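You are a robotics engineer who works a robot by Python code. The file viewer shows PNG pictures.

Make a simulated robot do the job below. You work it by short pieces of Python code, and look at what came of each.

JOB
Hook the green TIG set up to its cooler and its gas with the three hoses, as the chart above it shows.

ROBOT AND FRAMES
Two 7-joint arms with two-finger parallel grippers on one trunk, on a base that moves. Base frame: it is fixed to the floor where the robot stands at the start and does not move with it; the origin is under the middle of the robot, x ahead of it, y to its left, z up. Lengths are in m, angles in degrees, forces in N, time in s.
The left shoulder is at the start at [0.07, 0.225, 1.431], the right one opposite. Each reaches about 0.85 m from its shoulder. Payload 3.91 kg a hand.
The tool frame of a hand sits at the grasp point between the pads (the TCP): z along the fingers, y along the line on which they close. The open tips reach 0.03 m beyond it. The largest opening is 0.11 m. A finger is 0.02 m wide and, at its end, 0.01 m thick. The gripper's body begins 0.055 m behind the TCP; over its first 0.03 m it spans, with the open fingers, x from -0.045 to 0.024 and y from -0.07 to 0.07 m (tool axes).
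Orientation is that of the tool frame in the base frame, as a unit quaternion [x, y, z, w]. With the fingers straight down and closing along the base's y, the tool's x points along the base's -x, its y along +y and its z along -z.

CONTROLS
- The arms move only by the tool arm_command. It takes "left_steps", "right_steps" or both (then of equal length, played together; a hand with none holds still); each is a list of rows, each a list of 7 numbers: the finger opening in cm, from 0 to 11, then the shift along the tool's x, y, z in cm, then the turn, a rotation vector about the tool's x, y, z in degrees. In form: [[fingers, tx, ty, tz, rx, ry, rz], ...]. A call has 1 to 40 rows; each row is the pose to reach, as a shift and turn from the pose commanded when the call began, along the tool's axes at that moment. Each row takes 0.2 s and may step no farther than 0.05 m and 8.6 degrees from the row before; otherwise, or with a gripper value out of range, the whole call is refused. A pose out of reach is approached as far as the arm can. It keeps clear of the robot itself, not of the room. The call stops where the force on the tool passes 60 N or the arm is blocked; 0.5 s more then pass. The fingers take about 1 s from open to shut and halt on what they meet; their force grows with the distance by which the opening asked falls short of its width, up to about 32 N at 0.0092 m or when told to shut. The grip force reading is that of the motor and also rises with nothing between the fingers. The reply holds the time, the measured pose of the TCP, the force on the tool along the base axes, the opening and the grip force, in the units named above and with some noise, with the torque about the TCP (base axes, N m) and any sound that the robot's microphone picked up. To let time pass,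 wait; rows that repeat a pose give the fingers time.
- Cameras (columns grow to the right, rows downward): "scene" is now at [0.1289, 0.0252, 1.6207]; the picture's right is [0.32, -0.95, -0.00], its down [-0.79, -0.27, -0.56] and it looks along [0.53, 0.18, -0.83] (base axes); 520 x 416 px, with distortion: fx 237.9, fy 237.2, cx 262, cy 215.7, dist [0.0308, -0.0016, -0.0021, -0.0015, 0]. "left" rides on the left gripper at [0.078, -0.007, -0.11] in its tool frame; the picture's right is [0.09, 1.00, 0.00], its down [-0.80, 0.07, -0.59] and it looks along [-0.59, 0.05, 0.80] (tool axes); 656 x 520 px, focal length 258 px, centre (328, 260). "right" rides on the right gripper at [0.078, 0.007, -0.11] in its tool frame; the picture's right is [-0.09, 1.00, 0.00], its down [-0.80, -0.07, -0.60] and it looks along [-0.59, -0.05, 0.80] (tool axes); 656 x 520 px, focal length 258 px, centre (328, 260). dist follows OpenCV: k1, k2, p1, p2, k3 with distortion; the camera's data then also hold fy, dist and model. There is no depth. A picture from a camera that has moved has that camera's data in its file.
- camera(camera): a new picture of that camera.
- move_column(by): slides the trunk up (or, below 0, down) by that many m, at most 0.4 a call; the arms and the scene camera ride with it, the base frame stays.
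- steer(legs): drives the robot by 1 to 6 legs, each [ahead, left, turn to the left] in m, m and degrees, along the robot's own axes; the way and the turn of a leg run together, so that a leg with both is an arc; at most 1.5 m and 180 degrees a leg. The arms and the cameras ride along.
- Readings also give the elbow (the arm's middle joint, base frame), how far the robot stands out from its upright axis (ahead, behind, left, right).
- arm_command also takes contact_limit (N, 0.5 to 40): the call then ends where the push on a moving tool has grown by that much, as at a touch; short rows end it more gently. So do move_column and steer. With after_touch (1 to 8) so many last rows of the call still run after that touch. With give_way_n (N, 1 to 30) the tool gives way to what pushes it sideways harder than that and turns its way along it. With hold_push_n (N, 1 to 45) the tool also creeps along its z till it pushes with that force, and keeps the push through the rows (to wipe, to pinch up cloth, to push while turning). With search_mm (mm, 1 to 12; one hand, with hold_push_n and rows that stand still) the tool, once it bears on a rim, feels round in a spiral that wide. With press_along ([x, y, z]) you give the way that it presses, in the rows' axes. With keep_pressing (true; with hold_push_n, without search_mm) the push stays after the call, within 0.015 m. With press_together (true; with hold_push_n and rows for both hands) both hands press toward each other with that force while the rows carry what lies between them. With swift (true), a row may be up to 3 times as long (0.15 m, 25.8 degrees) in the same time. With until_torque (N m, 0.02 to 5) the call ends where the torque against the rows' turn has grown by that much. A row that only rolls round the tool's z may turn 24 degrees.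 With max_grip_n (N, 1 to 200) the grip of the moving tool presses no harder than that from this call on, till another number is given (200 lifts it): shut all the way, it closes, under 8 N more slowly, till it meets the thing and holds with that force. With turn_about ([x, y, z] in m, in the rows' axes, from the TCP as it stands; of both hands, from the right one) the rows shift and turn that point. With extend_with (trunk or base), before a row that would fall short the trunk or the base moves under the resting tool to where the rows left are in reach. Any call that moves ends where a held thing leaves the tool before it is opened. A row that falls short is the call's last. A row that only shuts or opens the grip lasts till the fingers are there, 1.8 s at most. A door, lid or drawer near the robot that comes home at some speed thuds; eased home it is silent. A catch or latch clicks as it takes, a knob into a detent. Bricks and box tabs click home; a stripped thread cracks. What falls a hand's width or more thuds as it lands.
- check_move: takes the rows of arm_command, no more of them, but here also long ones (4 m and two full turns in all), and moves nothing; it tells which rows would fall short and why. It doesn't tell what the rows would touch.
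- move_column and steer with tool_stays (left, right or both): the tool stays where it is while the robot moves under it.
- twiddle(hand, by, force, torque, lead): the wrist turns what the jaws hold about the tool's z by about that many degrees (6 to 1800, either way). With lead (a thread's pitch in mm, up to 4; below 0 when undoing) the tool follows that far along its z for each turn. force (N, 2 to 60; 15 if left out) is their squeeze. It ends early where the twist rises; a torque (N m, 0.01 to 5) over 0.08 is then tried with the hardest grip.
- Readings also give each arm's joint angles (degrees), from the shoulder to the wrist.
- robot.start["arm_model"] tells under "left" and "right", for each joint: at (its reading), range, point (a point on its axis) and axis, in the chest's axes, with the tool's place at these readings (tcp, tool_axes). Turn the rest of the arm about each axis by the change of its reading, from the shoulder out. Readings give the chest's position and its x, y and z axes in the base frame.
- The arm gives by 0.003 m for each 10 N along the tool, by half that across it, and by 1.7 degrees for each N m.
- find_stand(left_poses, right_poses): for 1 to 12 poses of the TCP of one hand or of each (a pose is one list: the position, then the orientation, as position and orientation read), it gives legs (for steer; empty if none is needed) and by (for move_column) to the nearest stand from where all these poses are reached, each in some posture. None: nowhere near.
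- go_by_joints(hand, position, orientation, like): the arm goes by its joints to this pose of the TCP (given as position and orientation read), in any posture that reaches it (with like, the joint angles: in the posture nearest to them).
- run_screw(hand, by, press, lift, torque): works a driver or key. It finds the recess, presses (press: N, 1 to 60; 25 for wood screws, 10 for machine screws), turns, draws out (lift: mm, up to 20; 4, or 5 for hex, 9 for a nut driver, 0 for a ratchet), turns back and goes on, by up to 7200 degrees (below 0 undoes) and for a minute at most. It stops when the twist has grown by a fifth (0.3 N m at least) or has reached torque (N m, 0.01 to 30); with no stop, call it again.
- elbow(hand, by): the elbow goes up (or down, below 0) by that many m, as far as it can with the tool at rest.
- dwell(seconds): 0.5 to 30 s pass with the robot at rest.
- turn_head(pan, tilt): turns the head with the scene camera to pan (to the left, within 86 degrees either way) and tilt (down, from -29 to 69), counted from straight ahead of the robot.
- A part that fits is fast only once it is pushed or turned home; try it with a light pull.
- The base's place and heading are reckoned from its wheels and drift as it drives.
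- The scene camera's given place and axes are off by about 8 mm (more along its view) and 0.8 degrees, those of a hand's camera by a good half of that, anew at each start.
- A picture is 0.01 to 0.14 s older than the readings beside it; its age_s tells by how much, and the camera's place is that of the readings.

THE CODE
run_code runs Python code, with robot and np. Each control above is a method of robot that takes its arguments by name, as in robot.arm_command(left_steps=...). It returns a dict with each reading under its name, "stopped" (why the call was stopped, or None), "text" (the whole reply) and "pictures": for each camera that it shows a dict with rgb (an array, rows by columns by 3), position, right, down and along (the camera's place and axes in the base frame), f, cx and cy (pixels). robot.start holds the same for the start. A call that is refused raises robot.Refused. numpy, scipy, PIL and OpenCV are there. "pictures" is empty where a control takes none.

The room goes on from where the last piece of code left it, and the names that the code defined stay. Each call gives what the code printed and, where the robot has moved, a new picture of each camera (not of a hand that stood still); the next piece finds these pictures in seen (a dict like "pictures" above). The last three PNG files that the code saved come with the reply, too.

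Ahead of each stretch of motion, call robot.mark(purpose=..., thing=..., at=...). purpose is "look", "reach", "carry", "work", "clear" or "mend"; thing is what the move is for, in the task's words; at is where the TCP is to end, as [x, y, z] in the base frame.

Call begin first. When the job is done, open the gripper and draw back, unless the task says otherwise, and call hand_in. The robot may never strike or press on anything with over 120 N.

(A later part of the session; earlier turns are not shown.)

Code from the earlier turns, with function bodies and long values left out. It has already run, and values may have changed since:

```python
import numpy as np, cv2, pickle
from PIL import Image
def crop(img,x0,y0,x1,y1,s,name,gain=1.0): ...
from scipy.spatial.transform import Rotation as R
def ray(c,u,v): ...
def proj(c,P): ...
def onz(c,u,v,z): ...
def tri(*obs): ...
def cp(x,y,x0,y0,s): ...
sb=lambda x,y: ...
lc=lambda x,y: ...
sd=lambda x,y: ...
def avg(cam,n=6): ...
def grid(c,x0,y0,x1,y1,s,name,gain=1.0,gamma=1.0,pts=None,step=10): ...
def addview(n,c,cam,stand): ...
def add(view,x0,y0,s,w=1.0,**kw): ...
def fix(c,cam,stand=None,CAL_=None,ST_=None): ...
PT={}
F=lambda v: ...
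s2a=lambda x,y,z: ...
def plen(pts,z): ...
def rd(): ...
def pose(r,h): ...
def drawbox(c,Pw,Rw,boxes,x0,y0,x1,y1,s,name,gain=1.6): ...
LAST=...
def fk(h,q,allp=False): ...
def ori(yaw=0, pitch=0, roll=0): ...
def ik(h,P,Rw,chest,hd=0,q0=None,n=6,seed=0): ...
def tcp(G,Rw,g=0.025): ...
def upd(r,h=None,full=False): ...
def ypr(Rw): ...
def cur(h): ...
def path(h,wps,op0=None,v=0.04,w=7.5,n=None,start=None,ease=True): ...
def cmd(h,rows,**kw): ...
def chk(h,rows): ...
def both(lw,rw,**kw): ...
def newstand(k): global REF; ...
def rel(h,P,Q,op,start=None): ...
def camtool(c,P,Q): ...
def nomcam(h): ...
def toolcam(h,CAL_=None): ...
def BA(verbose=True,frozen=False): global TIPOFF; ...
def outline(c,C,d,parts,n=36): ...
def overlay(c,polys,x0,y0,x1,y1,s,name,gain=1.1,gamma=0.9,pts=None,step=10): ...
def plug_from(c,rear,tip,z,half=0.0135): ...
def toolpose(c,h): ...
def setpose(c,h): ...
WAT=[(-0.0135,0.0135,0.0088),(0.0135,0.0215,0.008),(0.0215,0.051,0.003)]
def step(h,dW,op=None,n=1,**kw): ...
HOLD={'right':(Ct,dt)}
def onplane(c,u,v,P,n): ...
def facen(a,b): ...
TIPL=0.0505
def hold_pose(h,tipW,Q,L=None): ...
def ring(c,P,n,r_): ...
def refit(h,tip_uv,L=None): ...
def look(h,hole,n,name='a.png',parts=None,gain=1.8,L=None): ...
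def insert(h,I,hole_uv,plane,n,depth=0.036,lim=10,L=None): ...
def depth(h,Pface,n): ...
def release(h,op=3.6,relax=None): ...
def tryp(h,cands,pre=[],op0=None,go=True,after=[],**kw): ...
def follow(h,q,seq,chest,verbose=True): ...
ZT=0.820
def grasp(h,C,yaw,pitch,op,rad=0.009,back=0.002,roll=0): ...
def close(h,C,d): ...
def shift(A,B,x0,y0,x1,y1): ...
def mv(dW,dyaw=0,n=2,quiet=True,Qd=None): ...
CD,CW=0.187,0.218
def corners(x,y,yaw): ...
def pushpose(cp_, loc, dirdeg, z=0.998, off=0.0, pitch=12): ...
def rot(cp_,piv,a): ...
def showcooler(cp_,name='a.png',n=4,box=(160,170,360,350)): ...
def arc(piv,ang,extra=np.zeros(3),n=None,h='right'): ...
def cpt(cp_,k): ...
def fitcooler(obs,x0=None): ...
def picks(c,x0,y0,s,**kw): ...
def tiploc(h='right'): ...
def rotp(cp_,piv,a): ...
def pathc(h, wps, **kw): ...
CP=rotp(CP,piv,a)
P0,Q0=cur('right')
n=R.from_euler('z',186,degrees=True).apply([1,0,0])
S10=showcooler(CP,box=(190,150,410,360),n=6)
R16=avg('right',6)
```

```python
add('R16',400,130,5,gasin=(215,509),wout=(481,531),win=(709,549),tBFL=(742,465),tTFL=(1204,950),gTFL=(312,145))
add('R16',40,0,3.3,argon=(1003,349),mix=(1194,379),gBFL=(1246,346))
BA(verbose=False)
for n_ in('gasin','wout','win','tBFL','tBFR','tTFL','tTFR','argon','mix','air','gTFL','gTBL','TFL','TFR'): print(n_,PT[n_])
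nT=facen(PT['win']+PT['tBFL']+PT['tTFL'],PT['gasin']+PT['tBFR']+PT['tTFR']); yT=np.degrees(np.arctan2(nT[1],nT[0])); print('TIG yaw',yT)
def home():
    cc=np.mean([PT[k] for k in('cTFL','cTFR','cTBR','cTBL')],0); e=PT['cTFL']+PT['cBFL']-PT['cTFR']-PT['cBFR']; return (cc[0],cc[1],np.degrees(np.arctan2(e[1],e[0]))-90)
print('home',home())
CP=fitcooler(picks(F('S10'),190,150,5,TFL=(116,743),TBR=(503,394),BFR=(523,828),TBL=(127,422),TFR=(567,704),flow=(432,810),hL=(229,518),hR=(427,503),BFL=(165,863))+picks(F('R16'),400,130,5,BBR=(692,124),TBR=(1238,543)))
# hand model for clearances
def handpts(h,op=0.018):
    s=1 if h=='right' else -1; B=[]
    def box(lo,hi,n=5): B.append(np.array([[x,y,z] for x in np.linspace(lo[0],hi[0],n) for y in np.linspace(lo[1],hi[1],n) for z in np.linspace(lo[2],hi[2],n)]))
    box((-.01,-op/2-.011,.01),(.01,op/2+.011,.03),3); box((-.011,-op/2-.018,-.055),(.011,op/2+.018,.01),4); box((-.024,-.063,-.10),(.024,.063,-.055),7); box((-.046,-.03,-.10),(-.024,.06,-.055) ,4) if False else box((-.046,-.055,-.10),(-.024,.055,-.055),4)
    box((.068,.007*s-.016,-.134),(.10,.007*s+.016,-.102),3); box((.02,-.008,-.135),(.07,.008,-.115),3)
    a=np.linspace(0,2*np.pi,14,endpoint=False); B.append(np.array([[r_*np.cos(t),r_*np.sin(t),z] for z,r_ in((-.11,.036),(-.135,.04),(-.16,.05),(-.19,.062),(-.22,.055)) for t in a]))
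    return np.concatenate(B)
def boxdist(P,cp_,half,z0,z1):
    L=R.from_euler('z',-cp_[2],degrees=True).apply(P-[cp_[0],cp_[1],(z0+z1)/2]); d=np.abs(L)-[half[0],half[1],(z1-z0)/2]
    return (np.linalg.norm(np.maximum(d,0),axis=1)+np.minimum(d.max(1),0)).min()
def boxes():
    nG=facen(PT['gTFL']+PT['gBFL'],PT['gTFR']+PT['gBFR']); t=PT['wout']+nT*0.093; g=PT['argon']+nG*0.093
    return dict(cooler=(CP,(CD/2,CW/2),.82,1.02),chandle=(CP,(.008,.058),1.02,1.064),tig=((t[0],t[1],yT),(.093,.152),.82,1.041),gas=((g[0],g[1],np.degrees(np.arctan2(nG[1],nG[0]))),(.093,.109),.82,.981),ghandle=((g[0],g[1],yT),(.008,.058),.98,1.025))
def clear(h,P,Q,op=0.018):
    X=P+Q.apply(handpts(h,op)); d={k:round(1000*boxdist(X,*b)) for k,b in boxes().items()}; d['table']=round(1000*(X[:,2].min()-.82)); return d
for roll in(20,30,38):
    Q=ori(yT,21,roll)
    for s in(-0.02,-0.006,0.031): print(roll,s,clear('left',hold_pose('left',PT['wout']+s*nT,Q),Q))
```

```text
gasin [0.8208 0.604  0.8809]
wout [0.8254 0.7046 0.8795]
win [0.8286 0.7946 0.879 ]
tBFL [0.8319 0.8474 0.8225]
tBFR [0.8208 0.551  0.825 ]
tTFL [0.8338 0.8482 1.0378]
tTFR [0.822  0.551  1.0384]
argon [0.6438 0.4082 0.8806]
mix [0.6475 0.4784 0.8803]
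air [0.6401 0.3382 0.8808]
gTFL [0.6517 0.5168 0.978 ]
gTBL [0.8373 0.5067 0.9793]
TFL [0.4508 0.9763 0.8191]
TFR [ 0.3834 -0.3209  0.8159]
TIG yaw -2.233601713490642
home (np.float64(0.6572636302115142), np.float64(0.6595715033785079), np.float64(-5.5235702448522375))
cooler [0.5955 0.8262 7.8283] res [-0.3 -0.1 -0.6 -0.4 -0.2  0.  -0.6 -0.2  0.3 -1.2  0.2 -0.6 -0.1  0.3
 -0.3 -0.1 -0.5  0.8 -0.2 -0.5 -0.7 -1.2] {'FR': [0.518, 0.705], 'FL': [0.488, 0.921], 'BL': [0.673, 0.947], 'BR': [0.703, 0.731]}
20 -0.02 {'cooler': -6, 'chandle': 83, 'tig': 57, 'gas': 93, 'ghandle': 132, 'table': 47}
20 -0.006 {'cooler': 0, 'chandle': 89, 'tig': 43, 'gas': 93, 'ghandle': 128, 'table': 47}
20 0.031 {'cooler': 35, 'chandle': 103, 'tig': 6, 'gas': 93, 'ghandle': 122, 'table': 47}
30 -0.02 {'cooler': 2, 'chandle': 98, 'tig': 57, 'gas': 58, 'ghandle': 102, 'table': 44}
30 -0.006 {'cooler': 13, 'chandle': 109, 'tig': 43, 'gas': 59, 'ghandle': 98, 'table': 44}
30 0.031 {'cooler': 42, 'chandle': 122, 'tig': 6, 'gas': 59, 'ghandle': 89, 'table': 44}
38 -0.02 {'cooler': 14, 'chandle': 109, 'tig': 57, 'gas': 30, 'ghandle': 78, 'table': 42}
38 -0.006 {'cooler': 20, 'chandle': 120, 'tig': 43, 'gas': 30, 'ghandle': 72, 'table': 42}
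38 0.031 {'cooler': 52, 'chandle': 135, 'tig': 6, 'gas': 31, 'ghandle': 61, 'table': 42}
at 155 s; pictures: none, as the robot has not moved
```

```python
Qi=ori(yT,21.5,33); Pin=hold_pose('left',PT['wout']+0.031*nT,Qi); Ppre=hold_pose('left',PT['wout']-0.012*nT,Qi); print(Ppre,Pin)
robot.mark(purpose="carry",thing="red hose",at=Pin.tolist())
sh=np.array([-0.005,0.296,0])
w=[(np.array([0.555,0.995,1.16]),ori(-8,22),0)]
aft=[(np.array([0.62,0.655,1.02])+sh,ori(yT,21.5,22),0),(Ppre+[-0.02,-0.012,0.01]+sh,Qi,0),(Pin+sh,Qi,0)]
i=tryp('left',[w],after=aft)
if i is not None:
    upd(robot.steer(legs=[[0.006,-0.296,0.3]]))
    S11=showcooler(CP,box=(110,150,360,400),n=3)
```

```text
[0.7526 0.6939 0.9003] [0.7955 0.6922 0.9003]
0 5 every row is in reach
left t 156.1 P [0.5574, 0.9923, 1.1594] ypr [-8.  21.7 -0.3] F [0.6, -0.5, -0.9] T [-0.03, -0.05, 0.02] open 0.0166 grip 31.8 q [110.1, 61.2, -103.0, 137.4, -77.7, -10.2, 157.9] elb [0.378, 1.2822, 1.4268]
base [0.1502, 0.8059, -0.3] chest z 1.3734 stopped None left joints allow a turn about the tool's z of: [330.0, -10.0] stops so far: 1, the hardest at 80 N
left t 158.9 P [0.5611, 0.7057, 1.1612] ypr [-7.5 22.2 -0.1] F [0.2, -0.5, -0.3] T [0.0, 0.01, 0.01] open 0.0166 grip 31.5 q [110.1, 61.2, -102.9, 137.8, -77.7, -10.8, 158.1] elb [0.3756, 0.9932, 1.4252]
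right t 158.9 P [0.6533, 0.0962, 1.1158] ypr [10.7 10.1  1.1] F [-0.3, -0.9, -0.3] T [0.01, -0.01, 0.02] open 0.0313 grip 0.0 q [111.8, 72.7, -116.2, 94.9, -73.7, 4.9, 101.5] elb [0.3283, 0.0089, 1.4037]
base [0.1538, 0.512, 0.2] chest z 1.3754 stopped None stops so far: 1, the hardest at 80 N
at 159 s; pictures: scene, right, left, a.png
```

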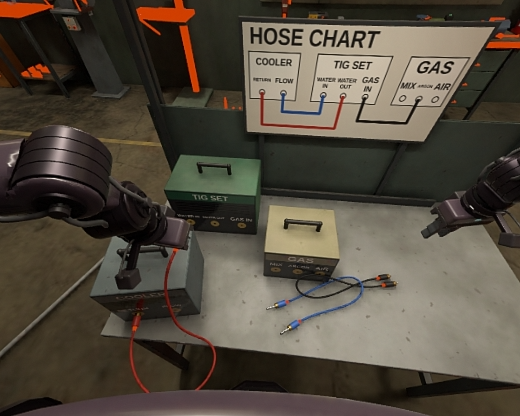

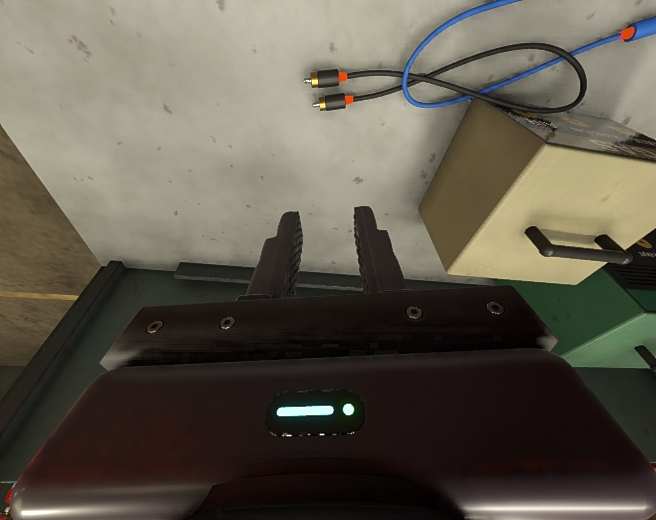

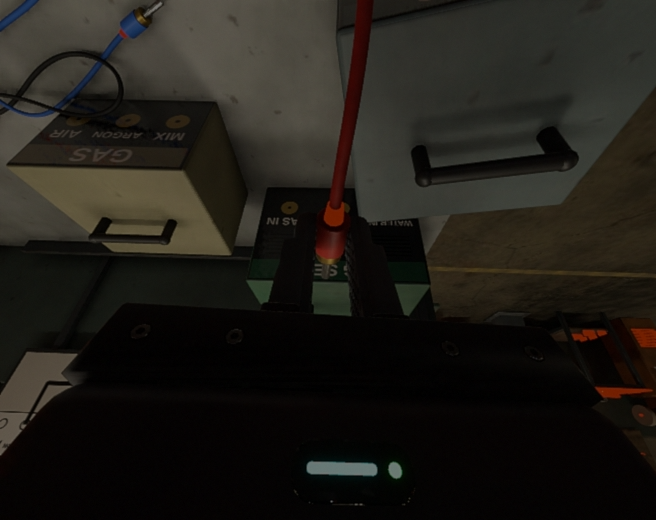

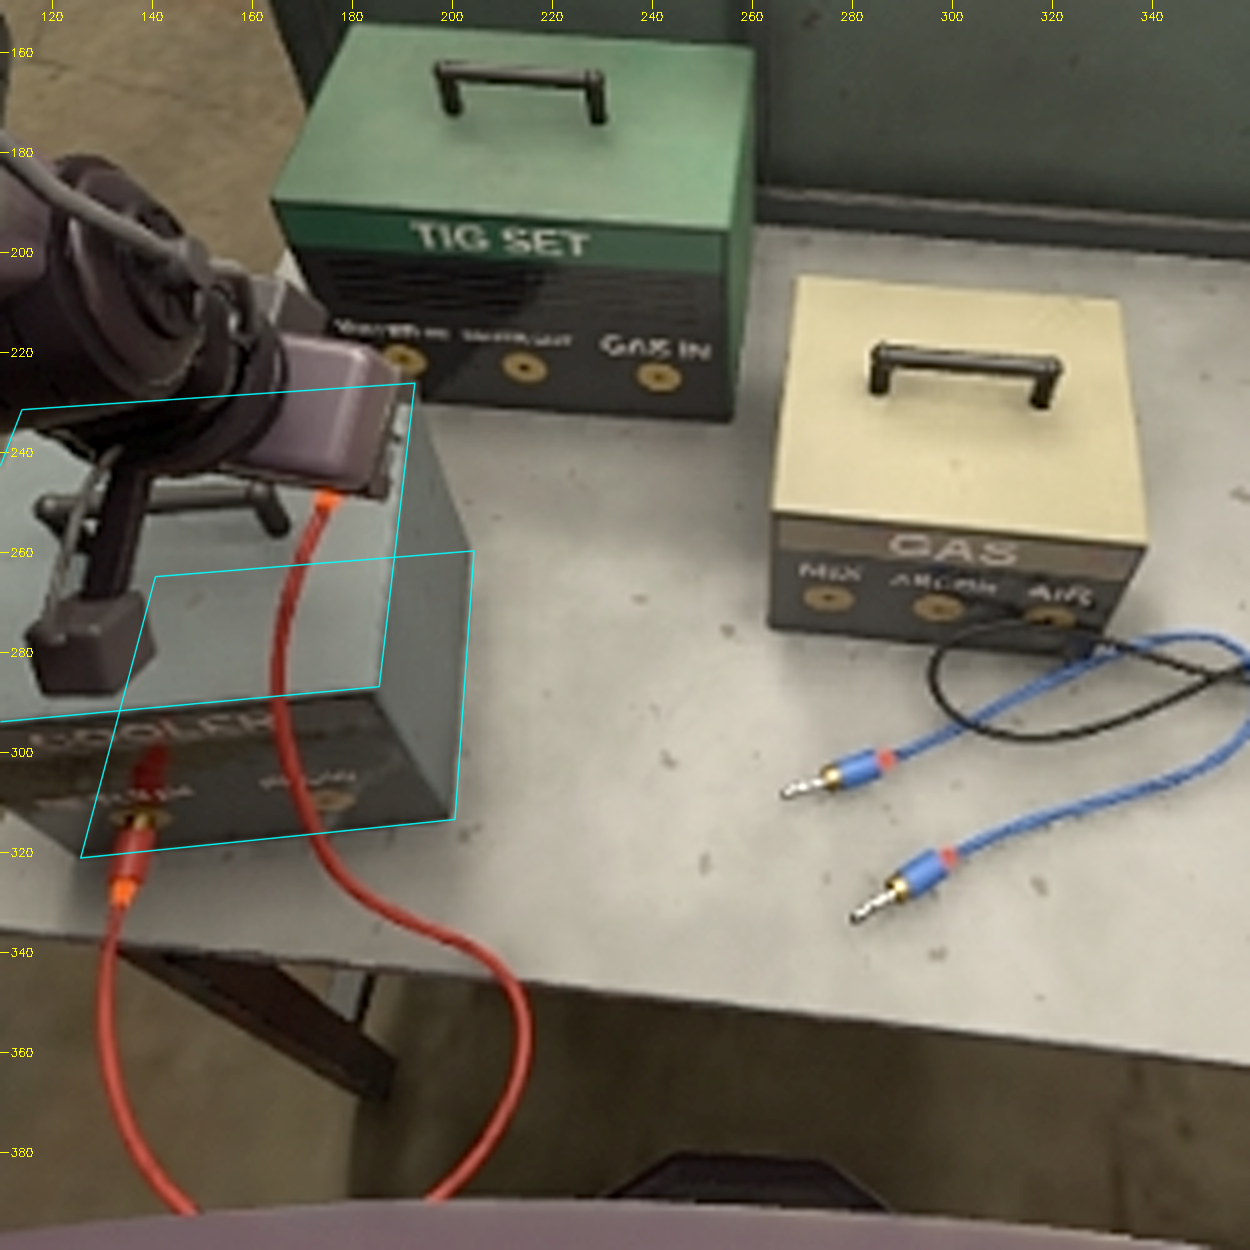

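```python
def sweep(h,rows,op=0.018,start=None):
    P0,Q0=start or cur(h); m={}
    for r_ in rows:
        d=clear(h,P0+Q0.apply(np.array(r_[1:4])/100),Q0*R.from_rotvec(r_[4:],degrees=True),op)
        for k,v in d.items(): m[k]=min(m.get(k,999),v)
    return m
def armclear(h):
    q=LAST[h+'_joint angles']; pts=(np.array(LAST['chest axes']).T@fk(h,q,True)[2].T).T+LAST['chest position']
    X=np.concatenate([np.linspace(pts[i],pts[i+1],8) for i in(2,3,4)]); return {k:round(1000*boxdist(X,*b))-55 for k,b in boxes().items()}
Pa_=hold_pose('left',PT['wout']-0.030*nT+[0,-0.018,0.004],Qi)
w=[(np.array([0.60,0.635,1.13]),ori(-4,22,8),0),(np.array([0.70,0.655,0.99]),ori(yT,21.5,24),0),(Pa_,Qi,0)]
print(sweep('left',path('left',w,v=0.035)))
i=tryp('left',[w],after=[(Pin,Qi,0)],v=0.035)
print(armclear('left'))
L8=avg('left',8);c=fix(L8,'left')
overlay(L8,outline(toolcam('left'),*HOLD['left'],WAT)+[ring(c,PT[k],nT,r_) for k in('win','wout','gasin') for r_ in(0.0035,0.017)],200,170,480,320,4.5,'a.png',2.5,0.7,step=20)
```

```text
{'cooler': 21, 'chandle': 84, 'tig': 67, 'gas': 39, 'ghandle': 81, 'table': 47}
0 12 every row is in reach
left t 162.3 P [0.7316, 0.6763, 0.9008] ypr [-2.3 21.5 33.2] F [-0.7, -0.6, -0.5] T [-0.02, 0.01, 0.0] open 0.0166 grip 32.6 q [76.1, 3.8, -123.8, 58.1, -69.0, -30.8, 145.1] elb [0.5134, 0.7447, 1.2929]
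base [0.1538, 0.512, 0.2] chest z 1.3738 stopped None left joints allow a turn about the tool's z of: [330.0, -210.0] stops so far: 1, the hardest at 80 N
{'cooler': 88, 'chandle': 128, 'tig': 113, 'gas': 41, 'ghandle': 91}
at 162 s; pictures: scene, left, a.png
```

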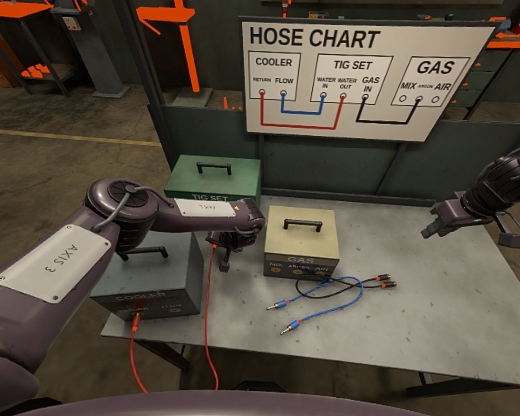

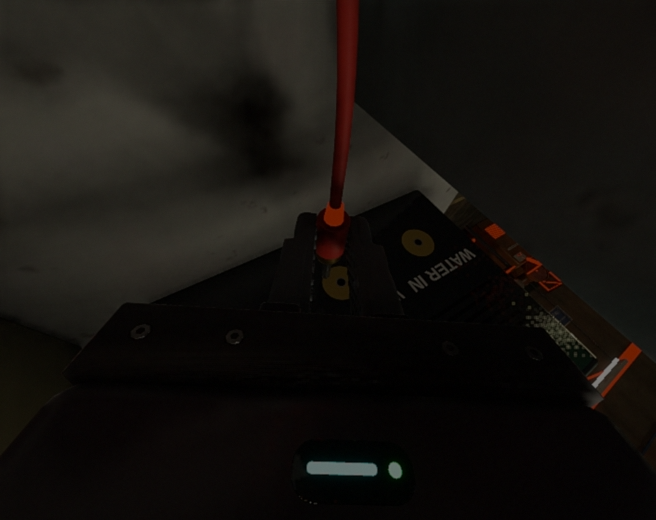

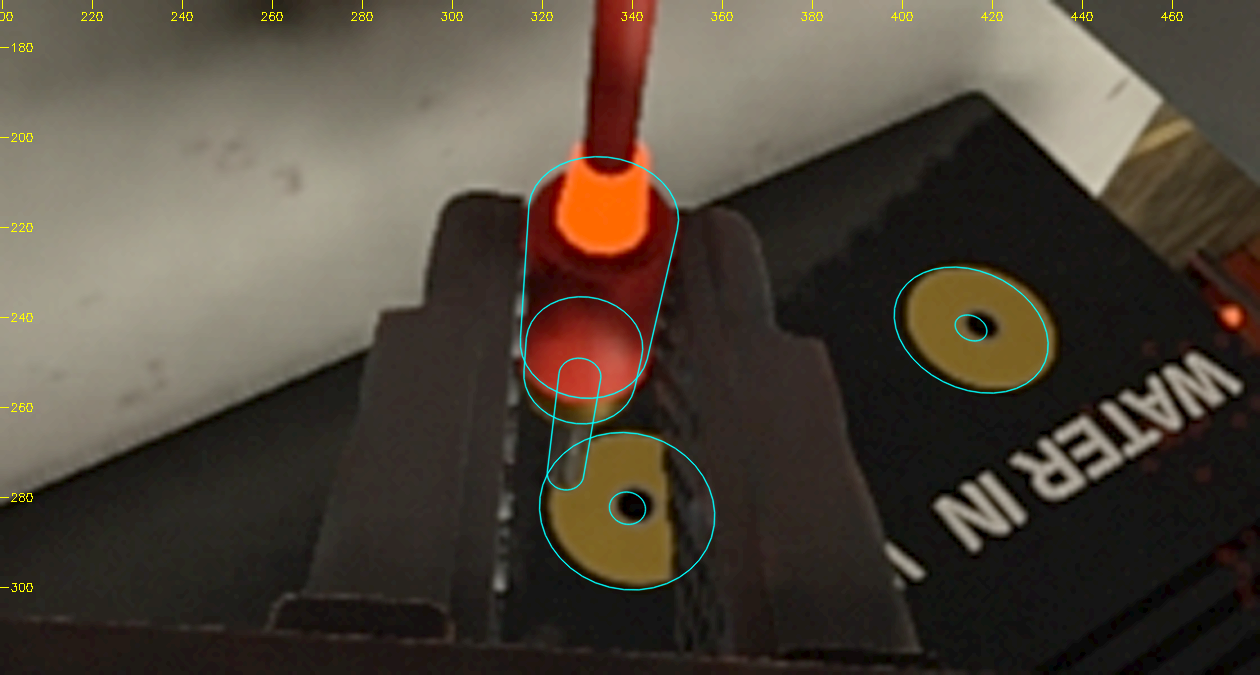

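```python
hole=onplane(c,*cp(632,507,200,170,4.5),PT['wout'],nT); h2=onplane(c,*cp(981,325,200,170,4.5),PT['wout'],nT); print(hole,h2,np.linalg.norm(hole-h2))
setpose(L8,'left'); Qi=ori(yT,22,33)
cmd('left',path('left',[(hold_pose('left',hole-0.012*nT,Qi),Qi,0),(hold_pose('left',hole-0.006*nT,Qi),Qi,0)],n=3))
def look(h,hole,n,name='a.png',gain=1.8,L=None,box=(298,245,358,305)):
    I=avg(h,8); c=fix(I,h); P0,Q0=setpose(I,h); Ct,dt=HOLD[h]; L=L or TIPL
    tip=P0+Q0.apply(Ct+L*dt); print('P',P0,np.round(ypr(Q0),1),'tip',tip,'hole-tip',hole-tip,'hole px',proj(c,hole),'tip px',proj(toolcam(h),Ct+L*dt))
    grid(I,*box,14,name,gain,0.7,step=5,pts=np.array([proj(c,hole),proj(toolcam(h),Ct+L*dt)]))
    return I
L9=look('left',hole,nT,gain=3.2)
```

```text
[0.8254 0.7055 0.88  ] [0.829  0.7974 0.8796] 0.09187934730847092
left t 163.5 P [0.7611, 0.6969, 0.902] ypr [-2.  22.  32.8] F [-0.8, -0.3, -0.6] T [0.0, -0.01, -0.03] open 0.0166 grip 32.1 q [75.4, 5.1, -122.2, 52.5, -65.2, -30.3, 137.6] elb [0.5122, 0.7518, 1.2862]
base [0.1538, 0.512, 0.2] chest z 1.3728 stopped None left joints allow a turn about the tool's z of: [320.0, -210.0] stops so far: 1, the hardest at 80 N
P [0.7603 0.6955 0.9027] [-2.  22.2 32.7] tip [0.8214 0.7065 0.8824] hole-tip [ 0.0041 -0.0009 -0.0024] hole px [322.2283 274.8694] tip px [325.112  274.3358]
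at 164 s; pictures: scene, left, a.png
```

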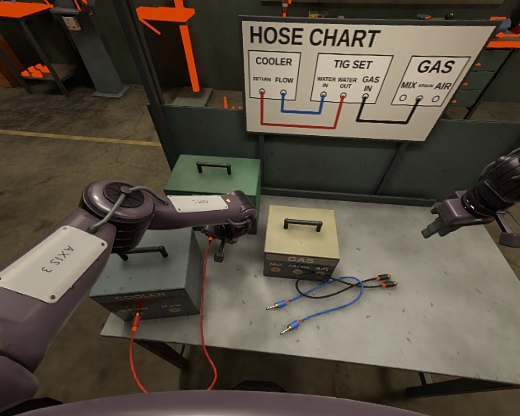

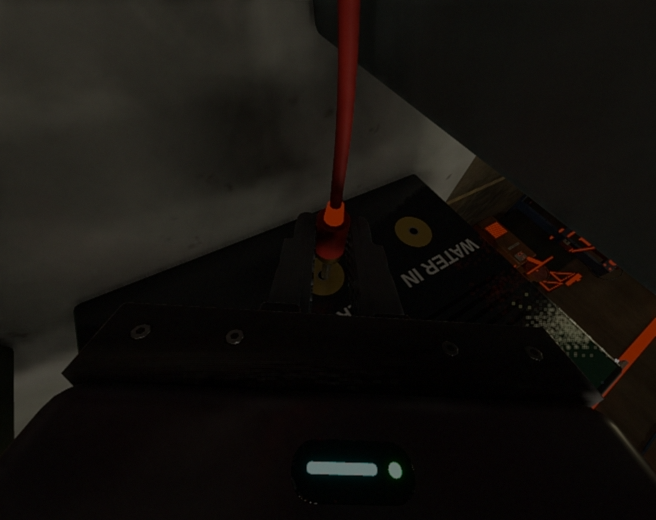

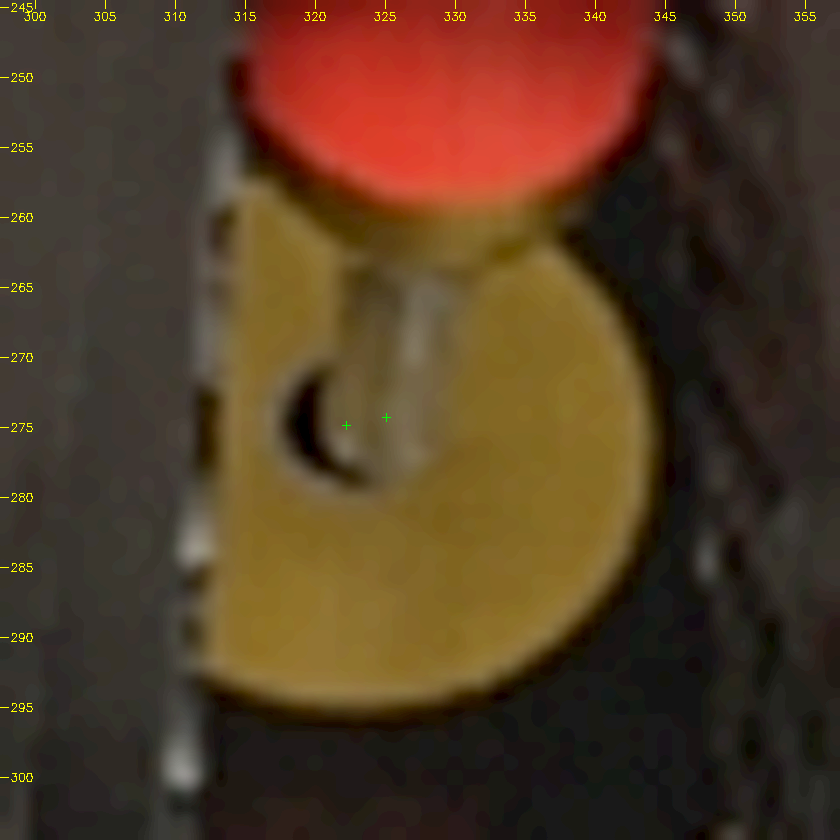

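```python
def insert(h,I,hole_uv,plane,n,L=None,d1=0.016,dfull=0.031,lim=23):
    c=fix(I,h);P0,Q0=toolpose(I,h);Ct,dt=HOLD[h]
    tip=P0+Q0.apply(Ct+(L or TIPL)*dt); hole=onplane(c,*hole_uv,plane,n); e=hole-tip; gap=e@n; lat=e-gap*n
    print('gap %.4f lat'%gap,lat); Pf=P0+e
    ds=[gap*0.25,gap-0.001]+list(gap+np.linspace(0,d1,max(2,int(round(d1/0.004))+1))[1:])
    r=cmd(h,[[0]+(Q0.inv().apply(lat+n*s)*100).tolist()+[0,0,0] for s in ds],contact_limit=8)
    dp=depth(h,Pf,n); print('depth %.4f'%dp)
    if dp>d1*0.6:
        rest=dfull+0.009-dp
        r=step(h,n*rest,n=int(np.ceil(rest/0.0022)),contact_limit=lim); print('depth %.4f'%depth(h,Pf,n))
    return Pf,r
robot.mark(purpose="work",thing="red hose into WATER OUT",at=Pin.tolist())
Pface,r=insert('left',L9,(322.5,274.9),hole,nT)
if 'snap' in r['text'] or 'click' in r['text']:
    Fn=-np.array(r['left_wrist_force'])@nT
    r=step('left',-nT*(Fn+5)/2100,n=3); print('pull: depth %.4f'%depth('left',Pface,nT))
L10=look('left',hole,nT,gain=3.2,box=(298,235,358,295))
```

```text
gap 0.0041 lat [-0.     -0.0006 -0.0023]
left t 165.2 P [0.7792, 0.6948, 0.8984] ypr [-1.3 22.3 33.1] F [-4.2, 2.6, 3.9] T [0.07, -0.13, 0.16] open 0.0166 grip 32.0 q [73.5, 1.5, -122.1, 43.5, -63.3, -28.1, 133.1] elb [0.5093, 0.7348, 1.2774]
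base [0.1537, 0.5121, 0.3] chest z 1.3717 stopped None left joints allow a turn about the tool's z of: [320.0, -210.0] stops so far: 1, the hardest at 80 N
depth 0.0148
left t 168.3 P [0.7941, 0.6955, 0.9] ypr [-2.  21.2 33.1] F [-8.3, 2.9, 3.6] T [0.09, 0.0, 0.21] open 0.0166 grip 32.0 q [71.9, -1.5, -121.5, 35.1, -62.1, -25.5, 127.8] elb [0.5046, 0.7204, 1.268]
base [0.1541, 0.5121, 0.2] chest z 1.3723 stopped stopped in row 12 (left hand): the force on the tool changed by as much as was asked; the commanded pose now lies on the row's line, as far along as the tool got left joints allow a turn about the tool's z of: [310.0, -200.0] heard: snap stops so far: 1, the hardest at 80 N stopped in row 12 (left hand): the force on the tool changed by as much as was asked; the commanded pose now lies on the row's line, as far along as the tool got
depth 0.0297
left t 169.2 P [0.7932, 0.6947, 0.898] ypr [-1.7 22.2 33. ] F [4.2, 1.6, 2.9] T [0.05, -0.07, 0.08] open 0.0166 grip 31.8 q [72.8, 0.4, -121.4, 39.4, -61.9, -27.3, 129.7] elb [0.5122, 0.7282, 1.2751]
base [0.1539, 0.512, 0.2] chest z 1.3732 stopped None left joints allow a turn about the tool's z of: [310.0, -210.0] stops so far: 1, the hardest at 80 N
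pull: depth 0.0288
P [0.7935 0.6958 0.8998] [-1.7 22.4 32.9] tip [0.8545 0.707  0.8796] hole-tip [-0.0291 -0.0014  0.0003] hole px [325.4701 254.7148] tip px [325.112  274.3358]
at 169 s; pictures: scene, left, a.png
```

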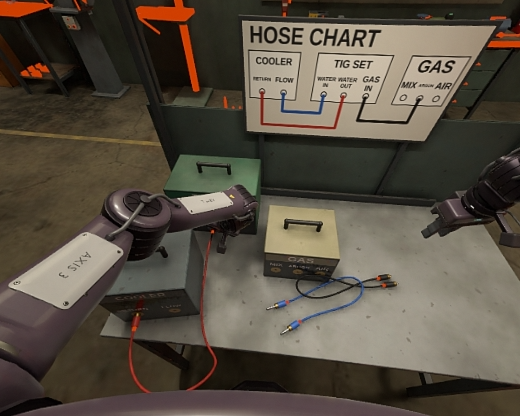

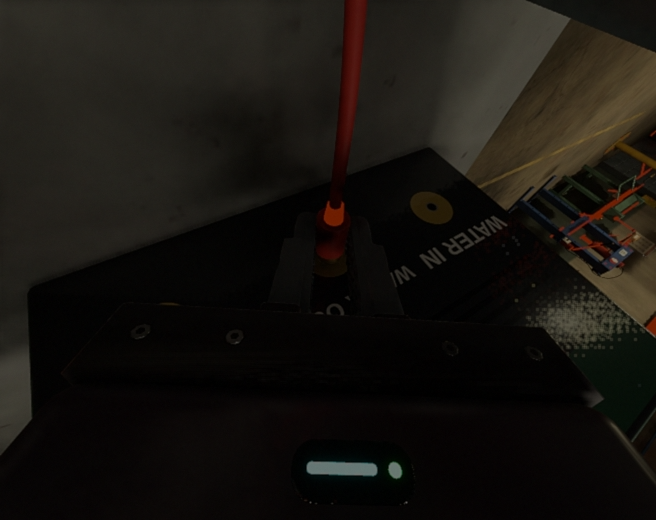

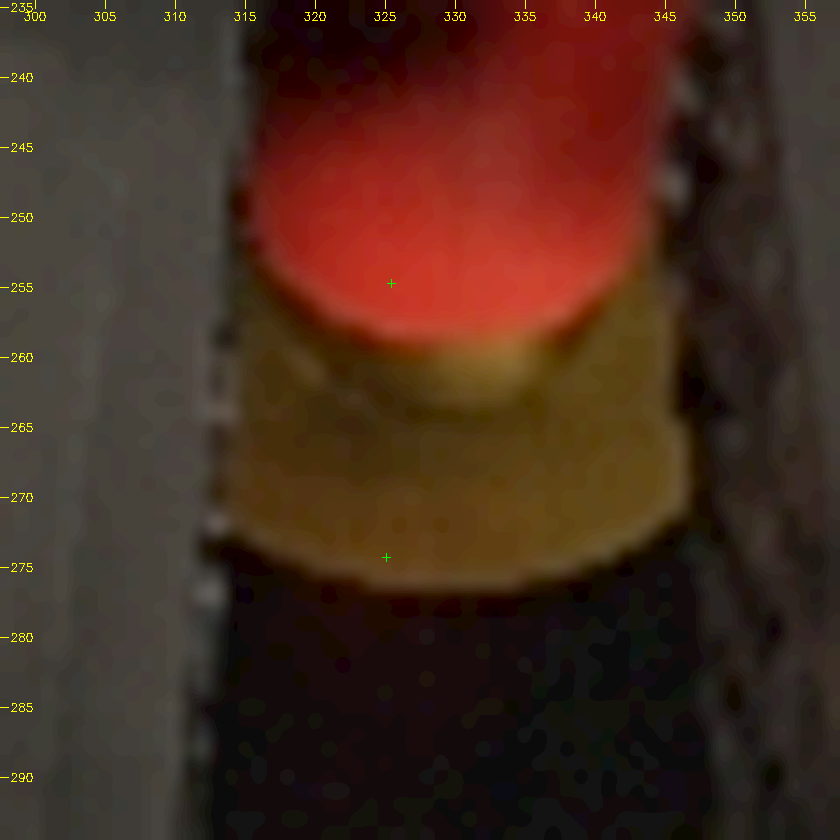

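```python
R17=avg('right',8); S12=avg('scene',6)
grid(R17,290,55,370,125,14,'a.png',1.1,0.9,step=10)
grid(S12,355,262,405,297,20,'b.png',1.1,0.9,step=5)
```

```text
at 169 s; pictures: a.png, b.png
```

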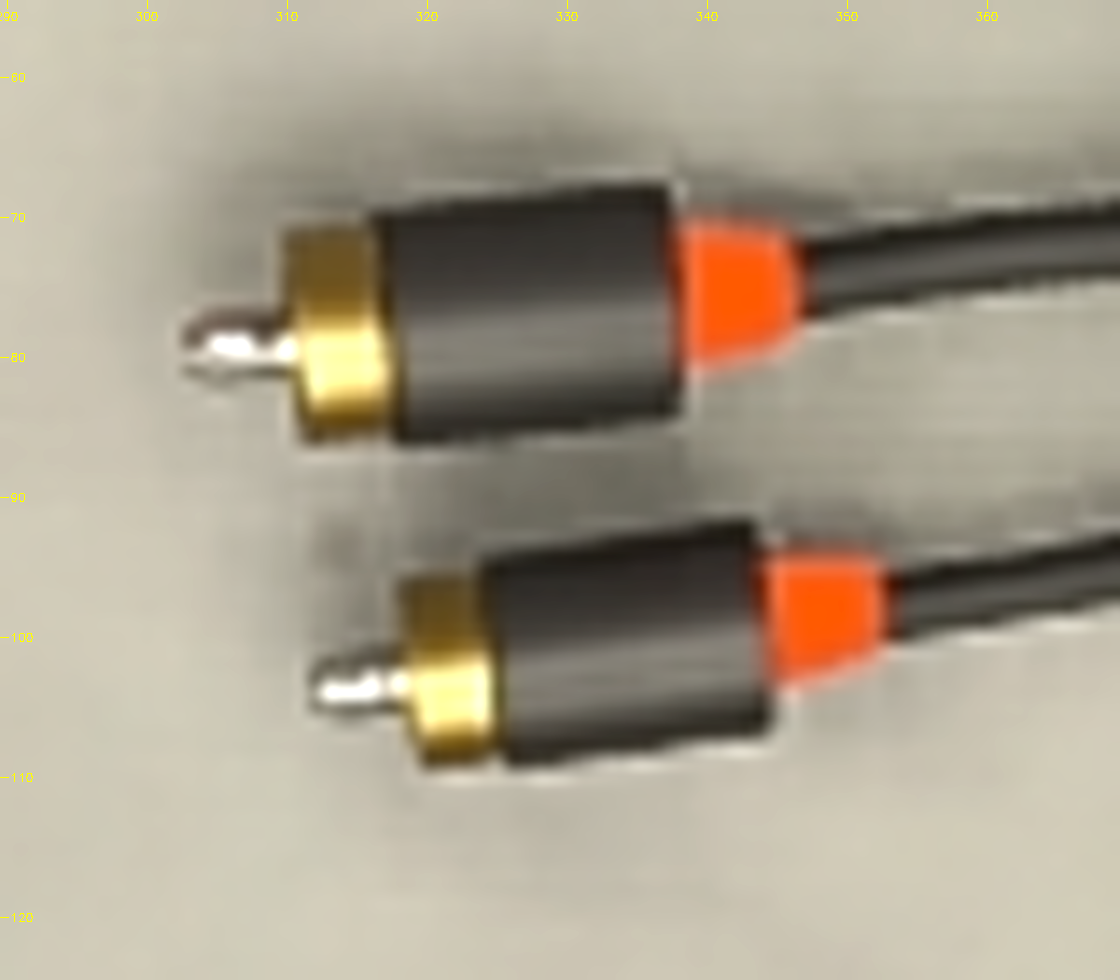

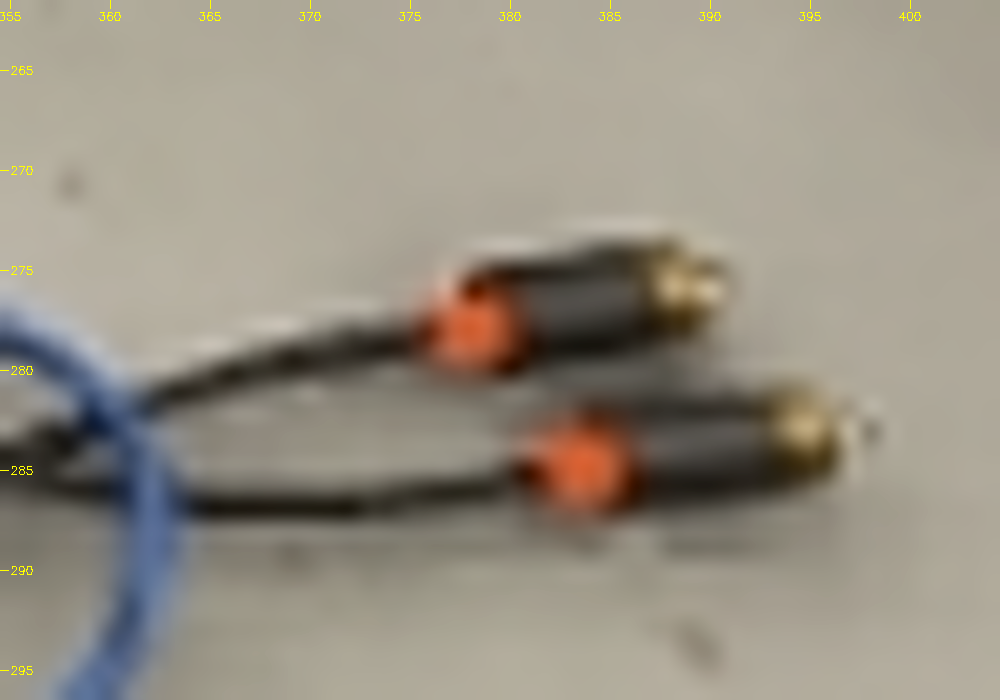

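```python
cr=fix(R17,'right'); cs_=fix(S12,'scene'); A=lambda x,y:cp(x,y,290,55,14); B=lambda x,y:cp(x,y,355,262,20)
print('bootN',tri((cr,*A(740,293)),(cs_,*B(585,468))),'bootF',tri((cr,*A(825,615)),(cs_,*B(470,330))))
print('collarN',tri((cr,*A(340,334)),(cs_,*B(806,432))),'collarF',tri((cr,*A(455,670)),(cs_,*B(678,290))))
z=ZT+0.009
pts=[onz(cr,*A(*q),z) for q in((676,299),(386,328),(292,337),(182,350),(802,282))]
print([round(1000*np.linalg.norm(q-pts[0]),1) for q in pts])
o,d1=ray(cr,*A(520,197));_,d2=ray(cr,*A(543,430)); print('dia',np.arccos(d1@d2)*np.linalg.norm((pts[0]+pts[1])/2-o))
CN,yawN=plug_from(cr,A(676,299),A(182,350),z); CF,yawF=plug_from(cr,A(765,622),A(307,692),z); print(CN,CF)
```

```text
bootN (array([0.6311, 0.1221, 0.833 ]), array([0.0001, 0.0001])) bootF (array([0.6552, 0.1336, 0.8318]), array([0.0002, 0.0002]))
collarN (array([0.6363, 0.0876, 0.839 ]), array([0.0003, 0.0003])) collarF (array([0.6615, 0.0997, 0.837 ]), array([0.0003, 0.0003]))
[np.float64(0.0), np.float64(25.7), np.float64(34.1), np.float64(43.9), np.float64(11.1)]
dia 0.016915840452164457
rear [0.6328 0.1169 0.829 ] tip [0.6406 0.0737 0.829 ] len 0.0439 yaw -79.7
rear [0.6568 0.1284 0.829 ] tip [0.6665 0.0861 0.829 ] len 0.0433 yaw -77.1
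[0.6352 0.1036 0.829 ] [0.6599 0.1152 0.829 ]
at 169 s; pictures: none, as the robot has not moved
```

```python
Pl,Ql=cur('left')
wl=[(Pl+Ql.apply([0.008,0,-0.05]),Ql,3.2),(np.array([0.715,0.66,1.06]),ori(yT,20,18),3.2),(np.array([0.66,0.74,1.17]),ori(-20,15,0),3.2),(np.array([0.60,0.86,1.18]),ori(-35,12,0),3.2)]
Qg=ori(yawN,27); Tk=tcp([CN[0],CN[1],0.832],Qg,0.025); prek=Tk-Qg.apply([0,0,0.05])
wr=[(np.array([0.63,0.13,1.02]),ori(-45,20),3.0),(prek,Qg,3.0)]
a,b=path('left',wl),path('right',wr)
print(len(a),len(b),sweep('left',a,0.032),sweep('right',b,0.03))
print(robot.check_move(left_steps=a)['text'])
print(robot.check_move(right_steps=b+[rel('right',Tk,Qg,3),rel('right',[0.62,-0.2,1.05],ori(-70,35),0),rel('right',[0.60,0.1,1.12],ori(-20,28),0),rel('right',[0.60,0.41,0.905],ori(-3,24),0)])['text'])
```

```text
13 14 {'cooler': 32, 'chandle': 83, 'tig': 21, 'gas': 52, 'ghandle': 77, 'table': 53} {'cooler': 427, 'chandle': 482, 'tig': 328, 'gas': 17, 'ghandle': 111, 'table': 48}
every row is in reach
right hand would fall short: row 11, 12, 13, 14 (row 11: joint 5, 7 at its end (1 is at the shoulder); short by 0.023 m and 7.0 degrees; another posture of the arm reaches the last pose; with extend_with the robot looks for a place from which the rows are in reach)
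at 169 s; pictures: scene
```

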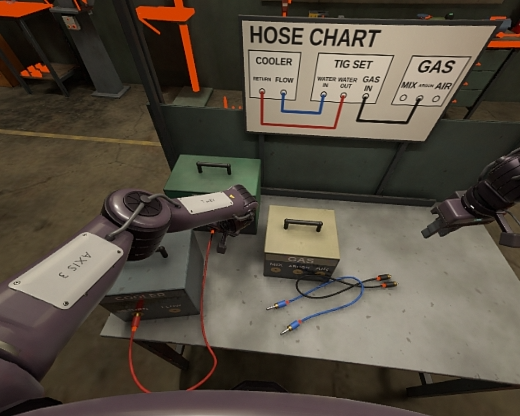

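```python
robot.mark(purpose="reach",thing="black hose",at=Tk.tolist())
upd(robot.elbow(hand='right',by=-0.22),'right')
b=path('right',wr)
t=robot.check_move(right_steps=b+[rel('right',Tk,Qg,3),rel('right',[0.62,-0.2,1.05],ori(-70,35),0),rel('right',[0.60,0.1,1.12],ori(-20,28),0),rel('right',[0.60,0.41,0.905],ori(-3,24),0)])['text'];print(t)
```

```text
right t 170.5 P [0.6535, 0.0969, 1.1157] ypr [10.7 10.1  1.2] F [-0.2, 0.3, 0.3] T [-0.02, -0.01, -0.02] open 0.0313 grip 0.1 q [86.8, 74.3, -84.8, 93.7, -81.6, -1.3, 98.7] elb [0.3282, 0.0073, 1.3662]
base [0.1538, 0.512, 0.2] chest z 1.3733 stopped None right hand out of reach, approached as far as the arm can: row 1 stops so far: 1, the hardest at 80 N
right hand would fall short: row 11, 12, 13, 14 (row 11: joint 5, 7 at its end (1 is at the shoulder); short by 0.024 m and 7.0 degrees; another posture of the arm reaches the last pose; with extend_with the robot looks for a place from which the rows are in reach)
at 171 s; pictures: scene
```

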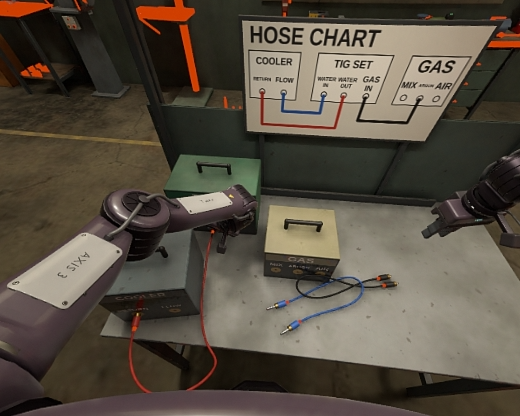

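```python
robot.mark(purpose="clear",thing="red hose",at=[0.60,0.86,1.18])
cmd('left',release('left',3.2,relax=nT*0.001)+path('left',wl,op0=3.2))
robot.mark(purpose="reach",thing="black hose",at=Tk.tolist())
ch=np.array(LAST['chest position']); Pj=np.array([0.625,0.125,0.99]); Qj=ori(-70,26)
for q0 in([25,30,-30,80,-20,-85,100],[20,14,-2,62,45,-82,53]):
    qs=follow('right',np.array(q0,float),[(Pj,Qj),(prek,Qg),(Tk,Qg)],ch)
```

```text
left t 175.4 P [0.5979, 0.8589, 1.1803] ypr [-35.2  12.1  -0.4] F [-0.7, -0.8, 0.2] T [0.02, 0.02, -0.02] open 0.0315 grip 0.1 q [122.2, 77.6, -112.8, 113.6, -83.0, 9.7, 91.0] elb [0.2985, 1.0307, 1.4083]
base [0.1538, 0.512, 0.2] chest z 1.3728 stopped None left joints allow a turn about the tool's z of: [260.0, -80.0] stops so far: 1, the hardest at 80 N
0.0 [ -1.  24.  -0. 105.  -5. -96.  77.] elbow [0.24 0.17 1.1 ]
0.0 [  4.  26. -16.  89.  16. -88.  79.] elbow [0.26 0.16 1.1 ]
0.0 [  5.  23. -14.  79.  19. -79.  74.] elbow [0.27 0.18 1.1 ]
0.0 [  1.  29. -10. 104.  26. -96.  56.] elbow [0.25 0.15 1.11]
0.0 [  5.  25. -19.  88.  32. -88.  66.] elbow [0.27 0.17 1.1 ]
0.0 [  5.  23. -14.  79.  19. -79.  74.] elbow [0.27 0.18 1.1 ]
at 175 s; pictures: scene, left
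```

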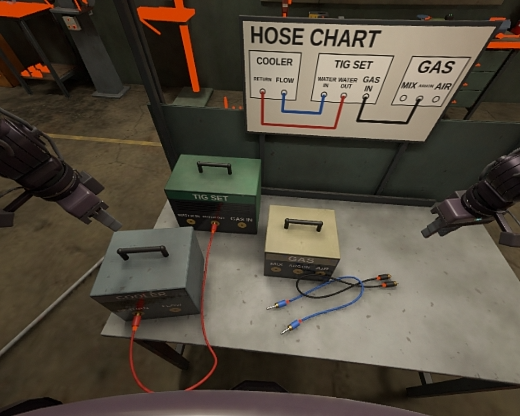

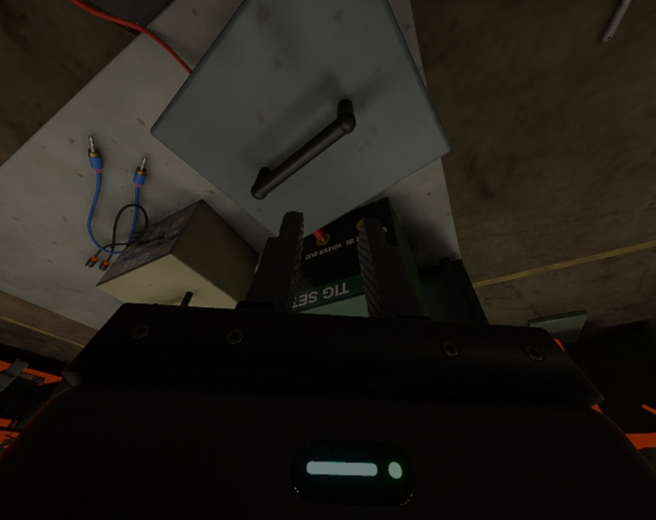

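```python
import inspect
S13=avg('scene',6); R18=avg('right',6)
Image.fromarray(S13['rgb'].astype(np.uint8)).resize((1040,832),Image.LANCZOS).save('a.png')
Image.fromarray(R18['rgb'].astype(np.uint8)).resize((1312,1040),Image.LANCZOS).save('b.png')
print(Tk,prek,CN,yawN,CF,yawF,WAT)
```

```text
[0.6332 0.1148 0.8543] [0.6291 0.1371 0.8988] [0.6352 0.1036 0.829 ] -79.7475326996508 [0.6599 0.1152 0.829 ] -77.0829609031843 [(-0.0135, 0.0135, 0.0088), (0.0135, 0.0215, 0.008), (0.0215, 0.051, 0.003)]
at 175 s; pictures: a.png, b.png
```

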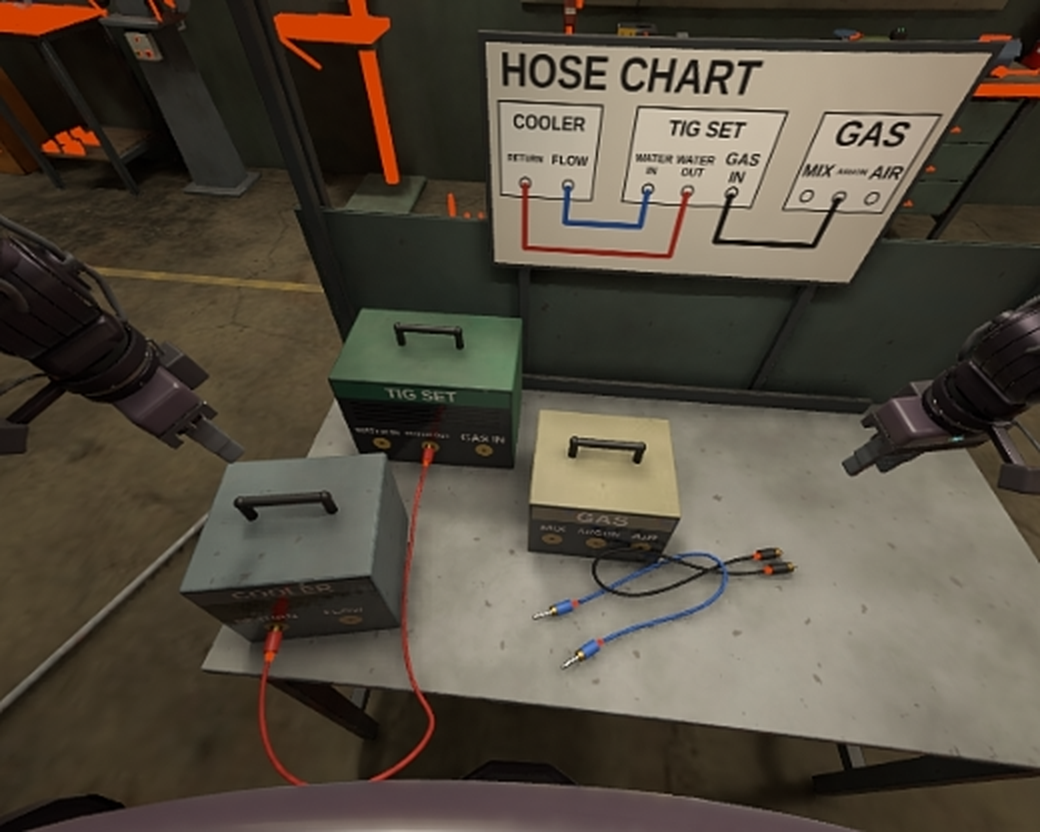

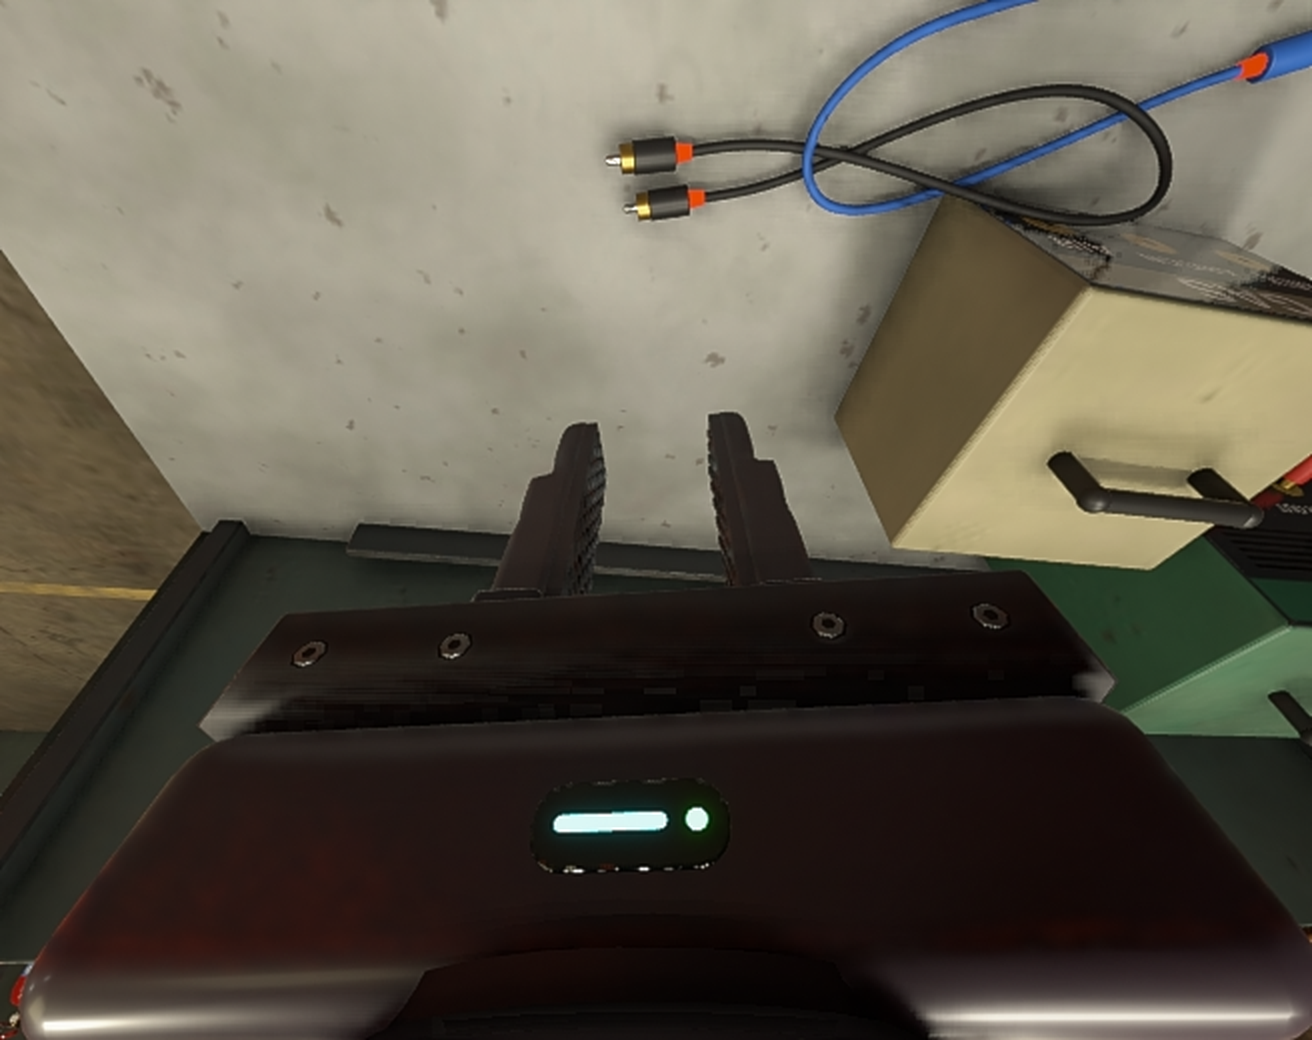

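```python
robot.mark(purpose='reach',thing='black hose plug',at=[float(x) for x in Tk])
r=robot.go_by_joints(hand='right',position=[0.625,0.135,0.95],orientation=ori(-76,27).as_quat().tolist(),like=[1,26,-8,104,15,-96,62]); upd(r,'right')
R19=avg('right',6); c=fix(R19,'right')
print(proj(c,np.array([CN,CF])))
grid(R19,250,100,410,260,6,'a.png',1.2,0.9)
```

```text
right t 180.1 P [0.6254, 0.1341, 0.9498] ypr [-76.2  27.    0.2] F [-0.7, 0.1, -0.2] T [-0.01, -0.01, -0.01] open 0.0313 grip 0.0 q [0.5, 28.5, -11.6, 99.6, 14.3, -93.3, 75.1] elb [0.2482, 0.1517, 1.1076]
base [0.1538, 0.512, 0.2] chest z 1.3728 stopped None stops so far: 1, the hardest at 80 N
[[328.3286 141.789 ]
 [360.2235 133.193 ]]
at 180 s; pictures: scene, right, a.png
```

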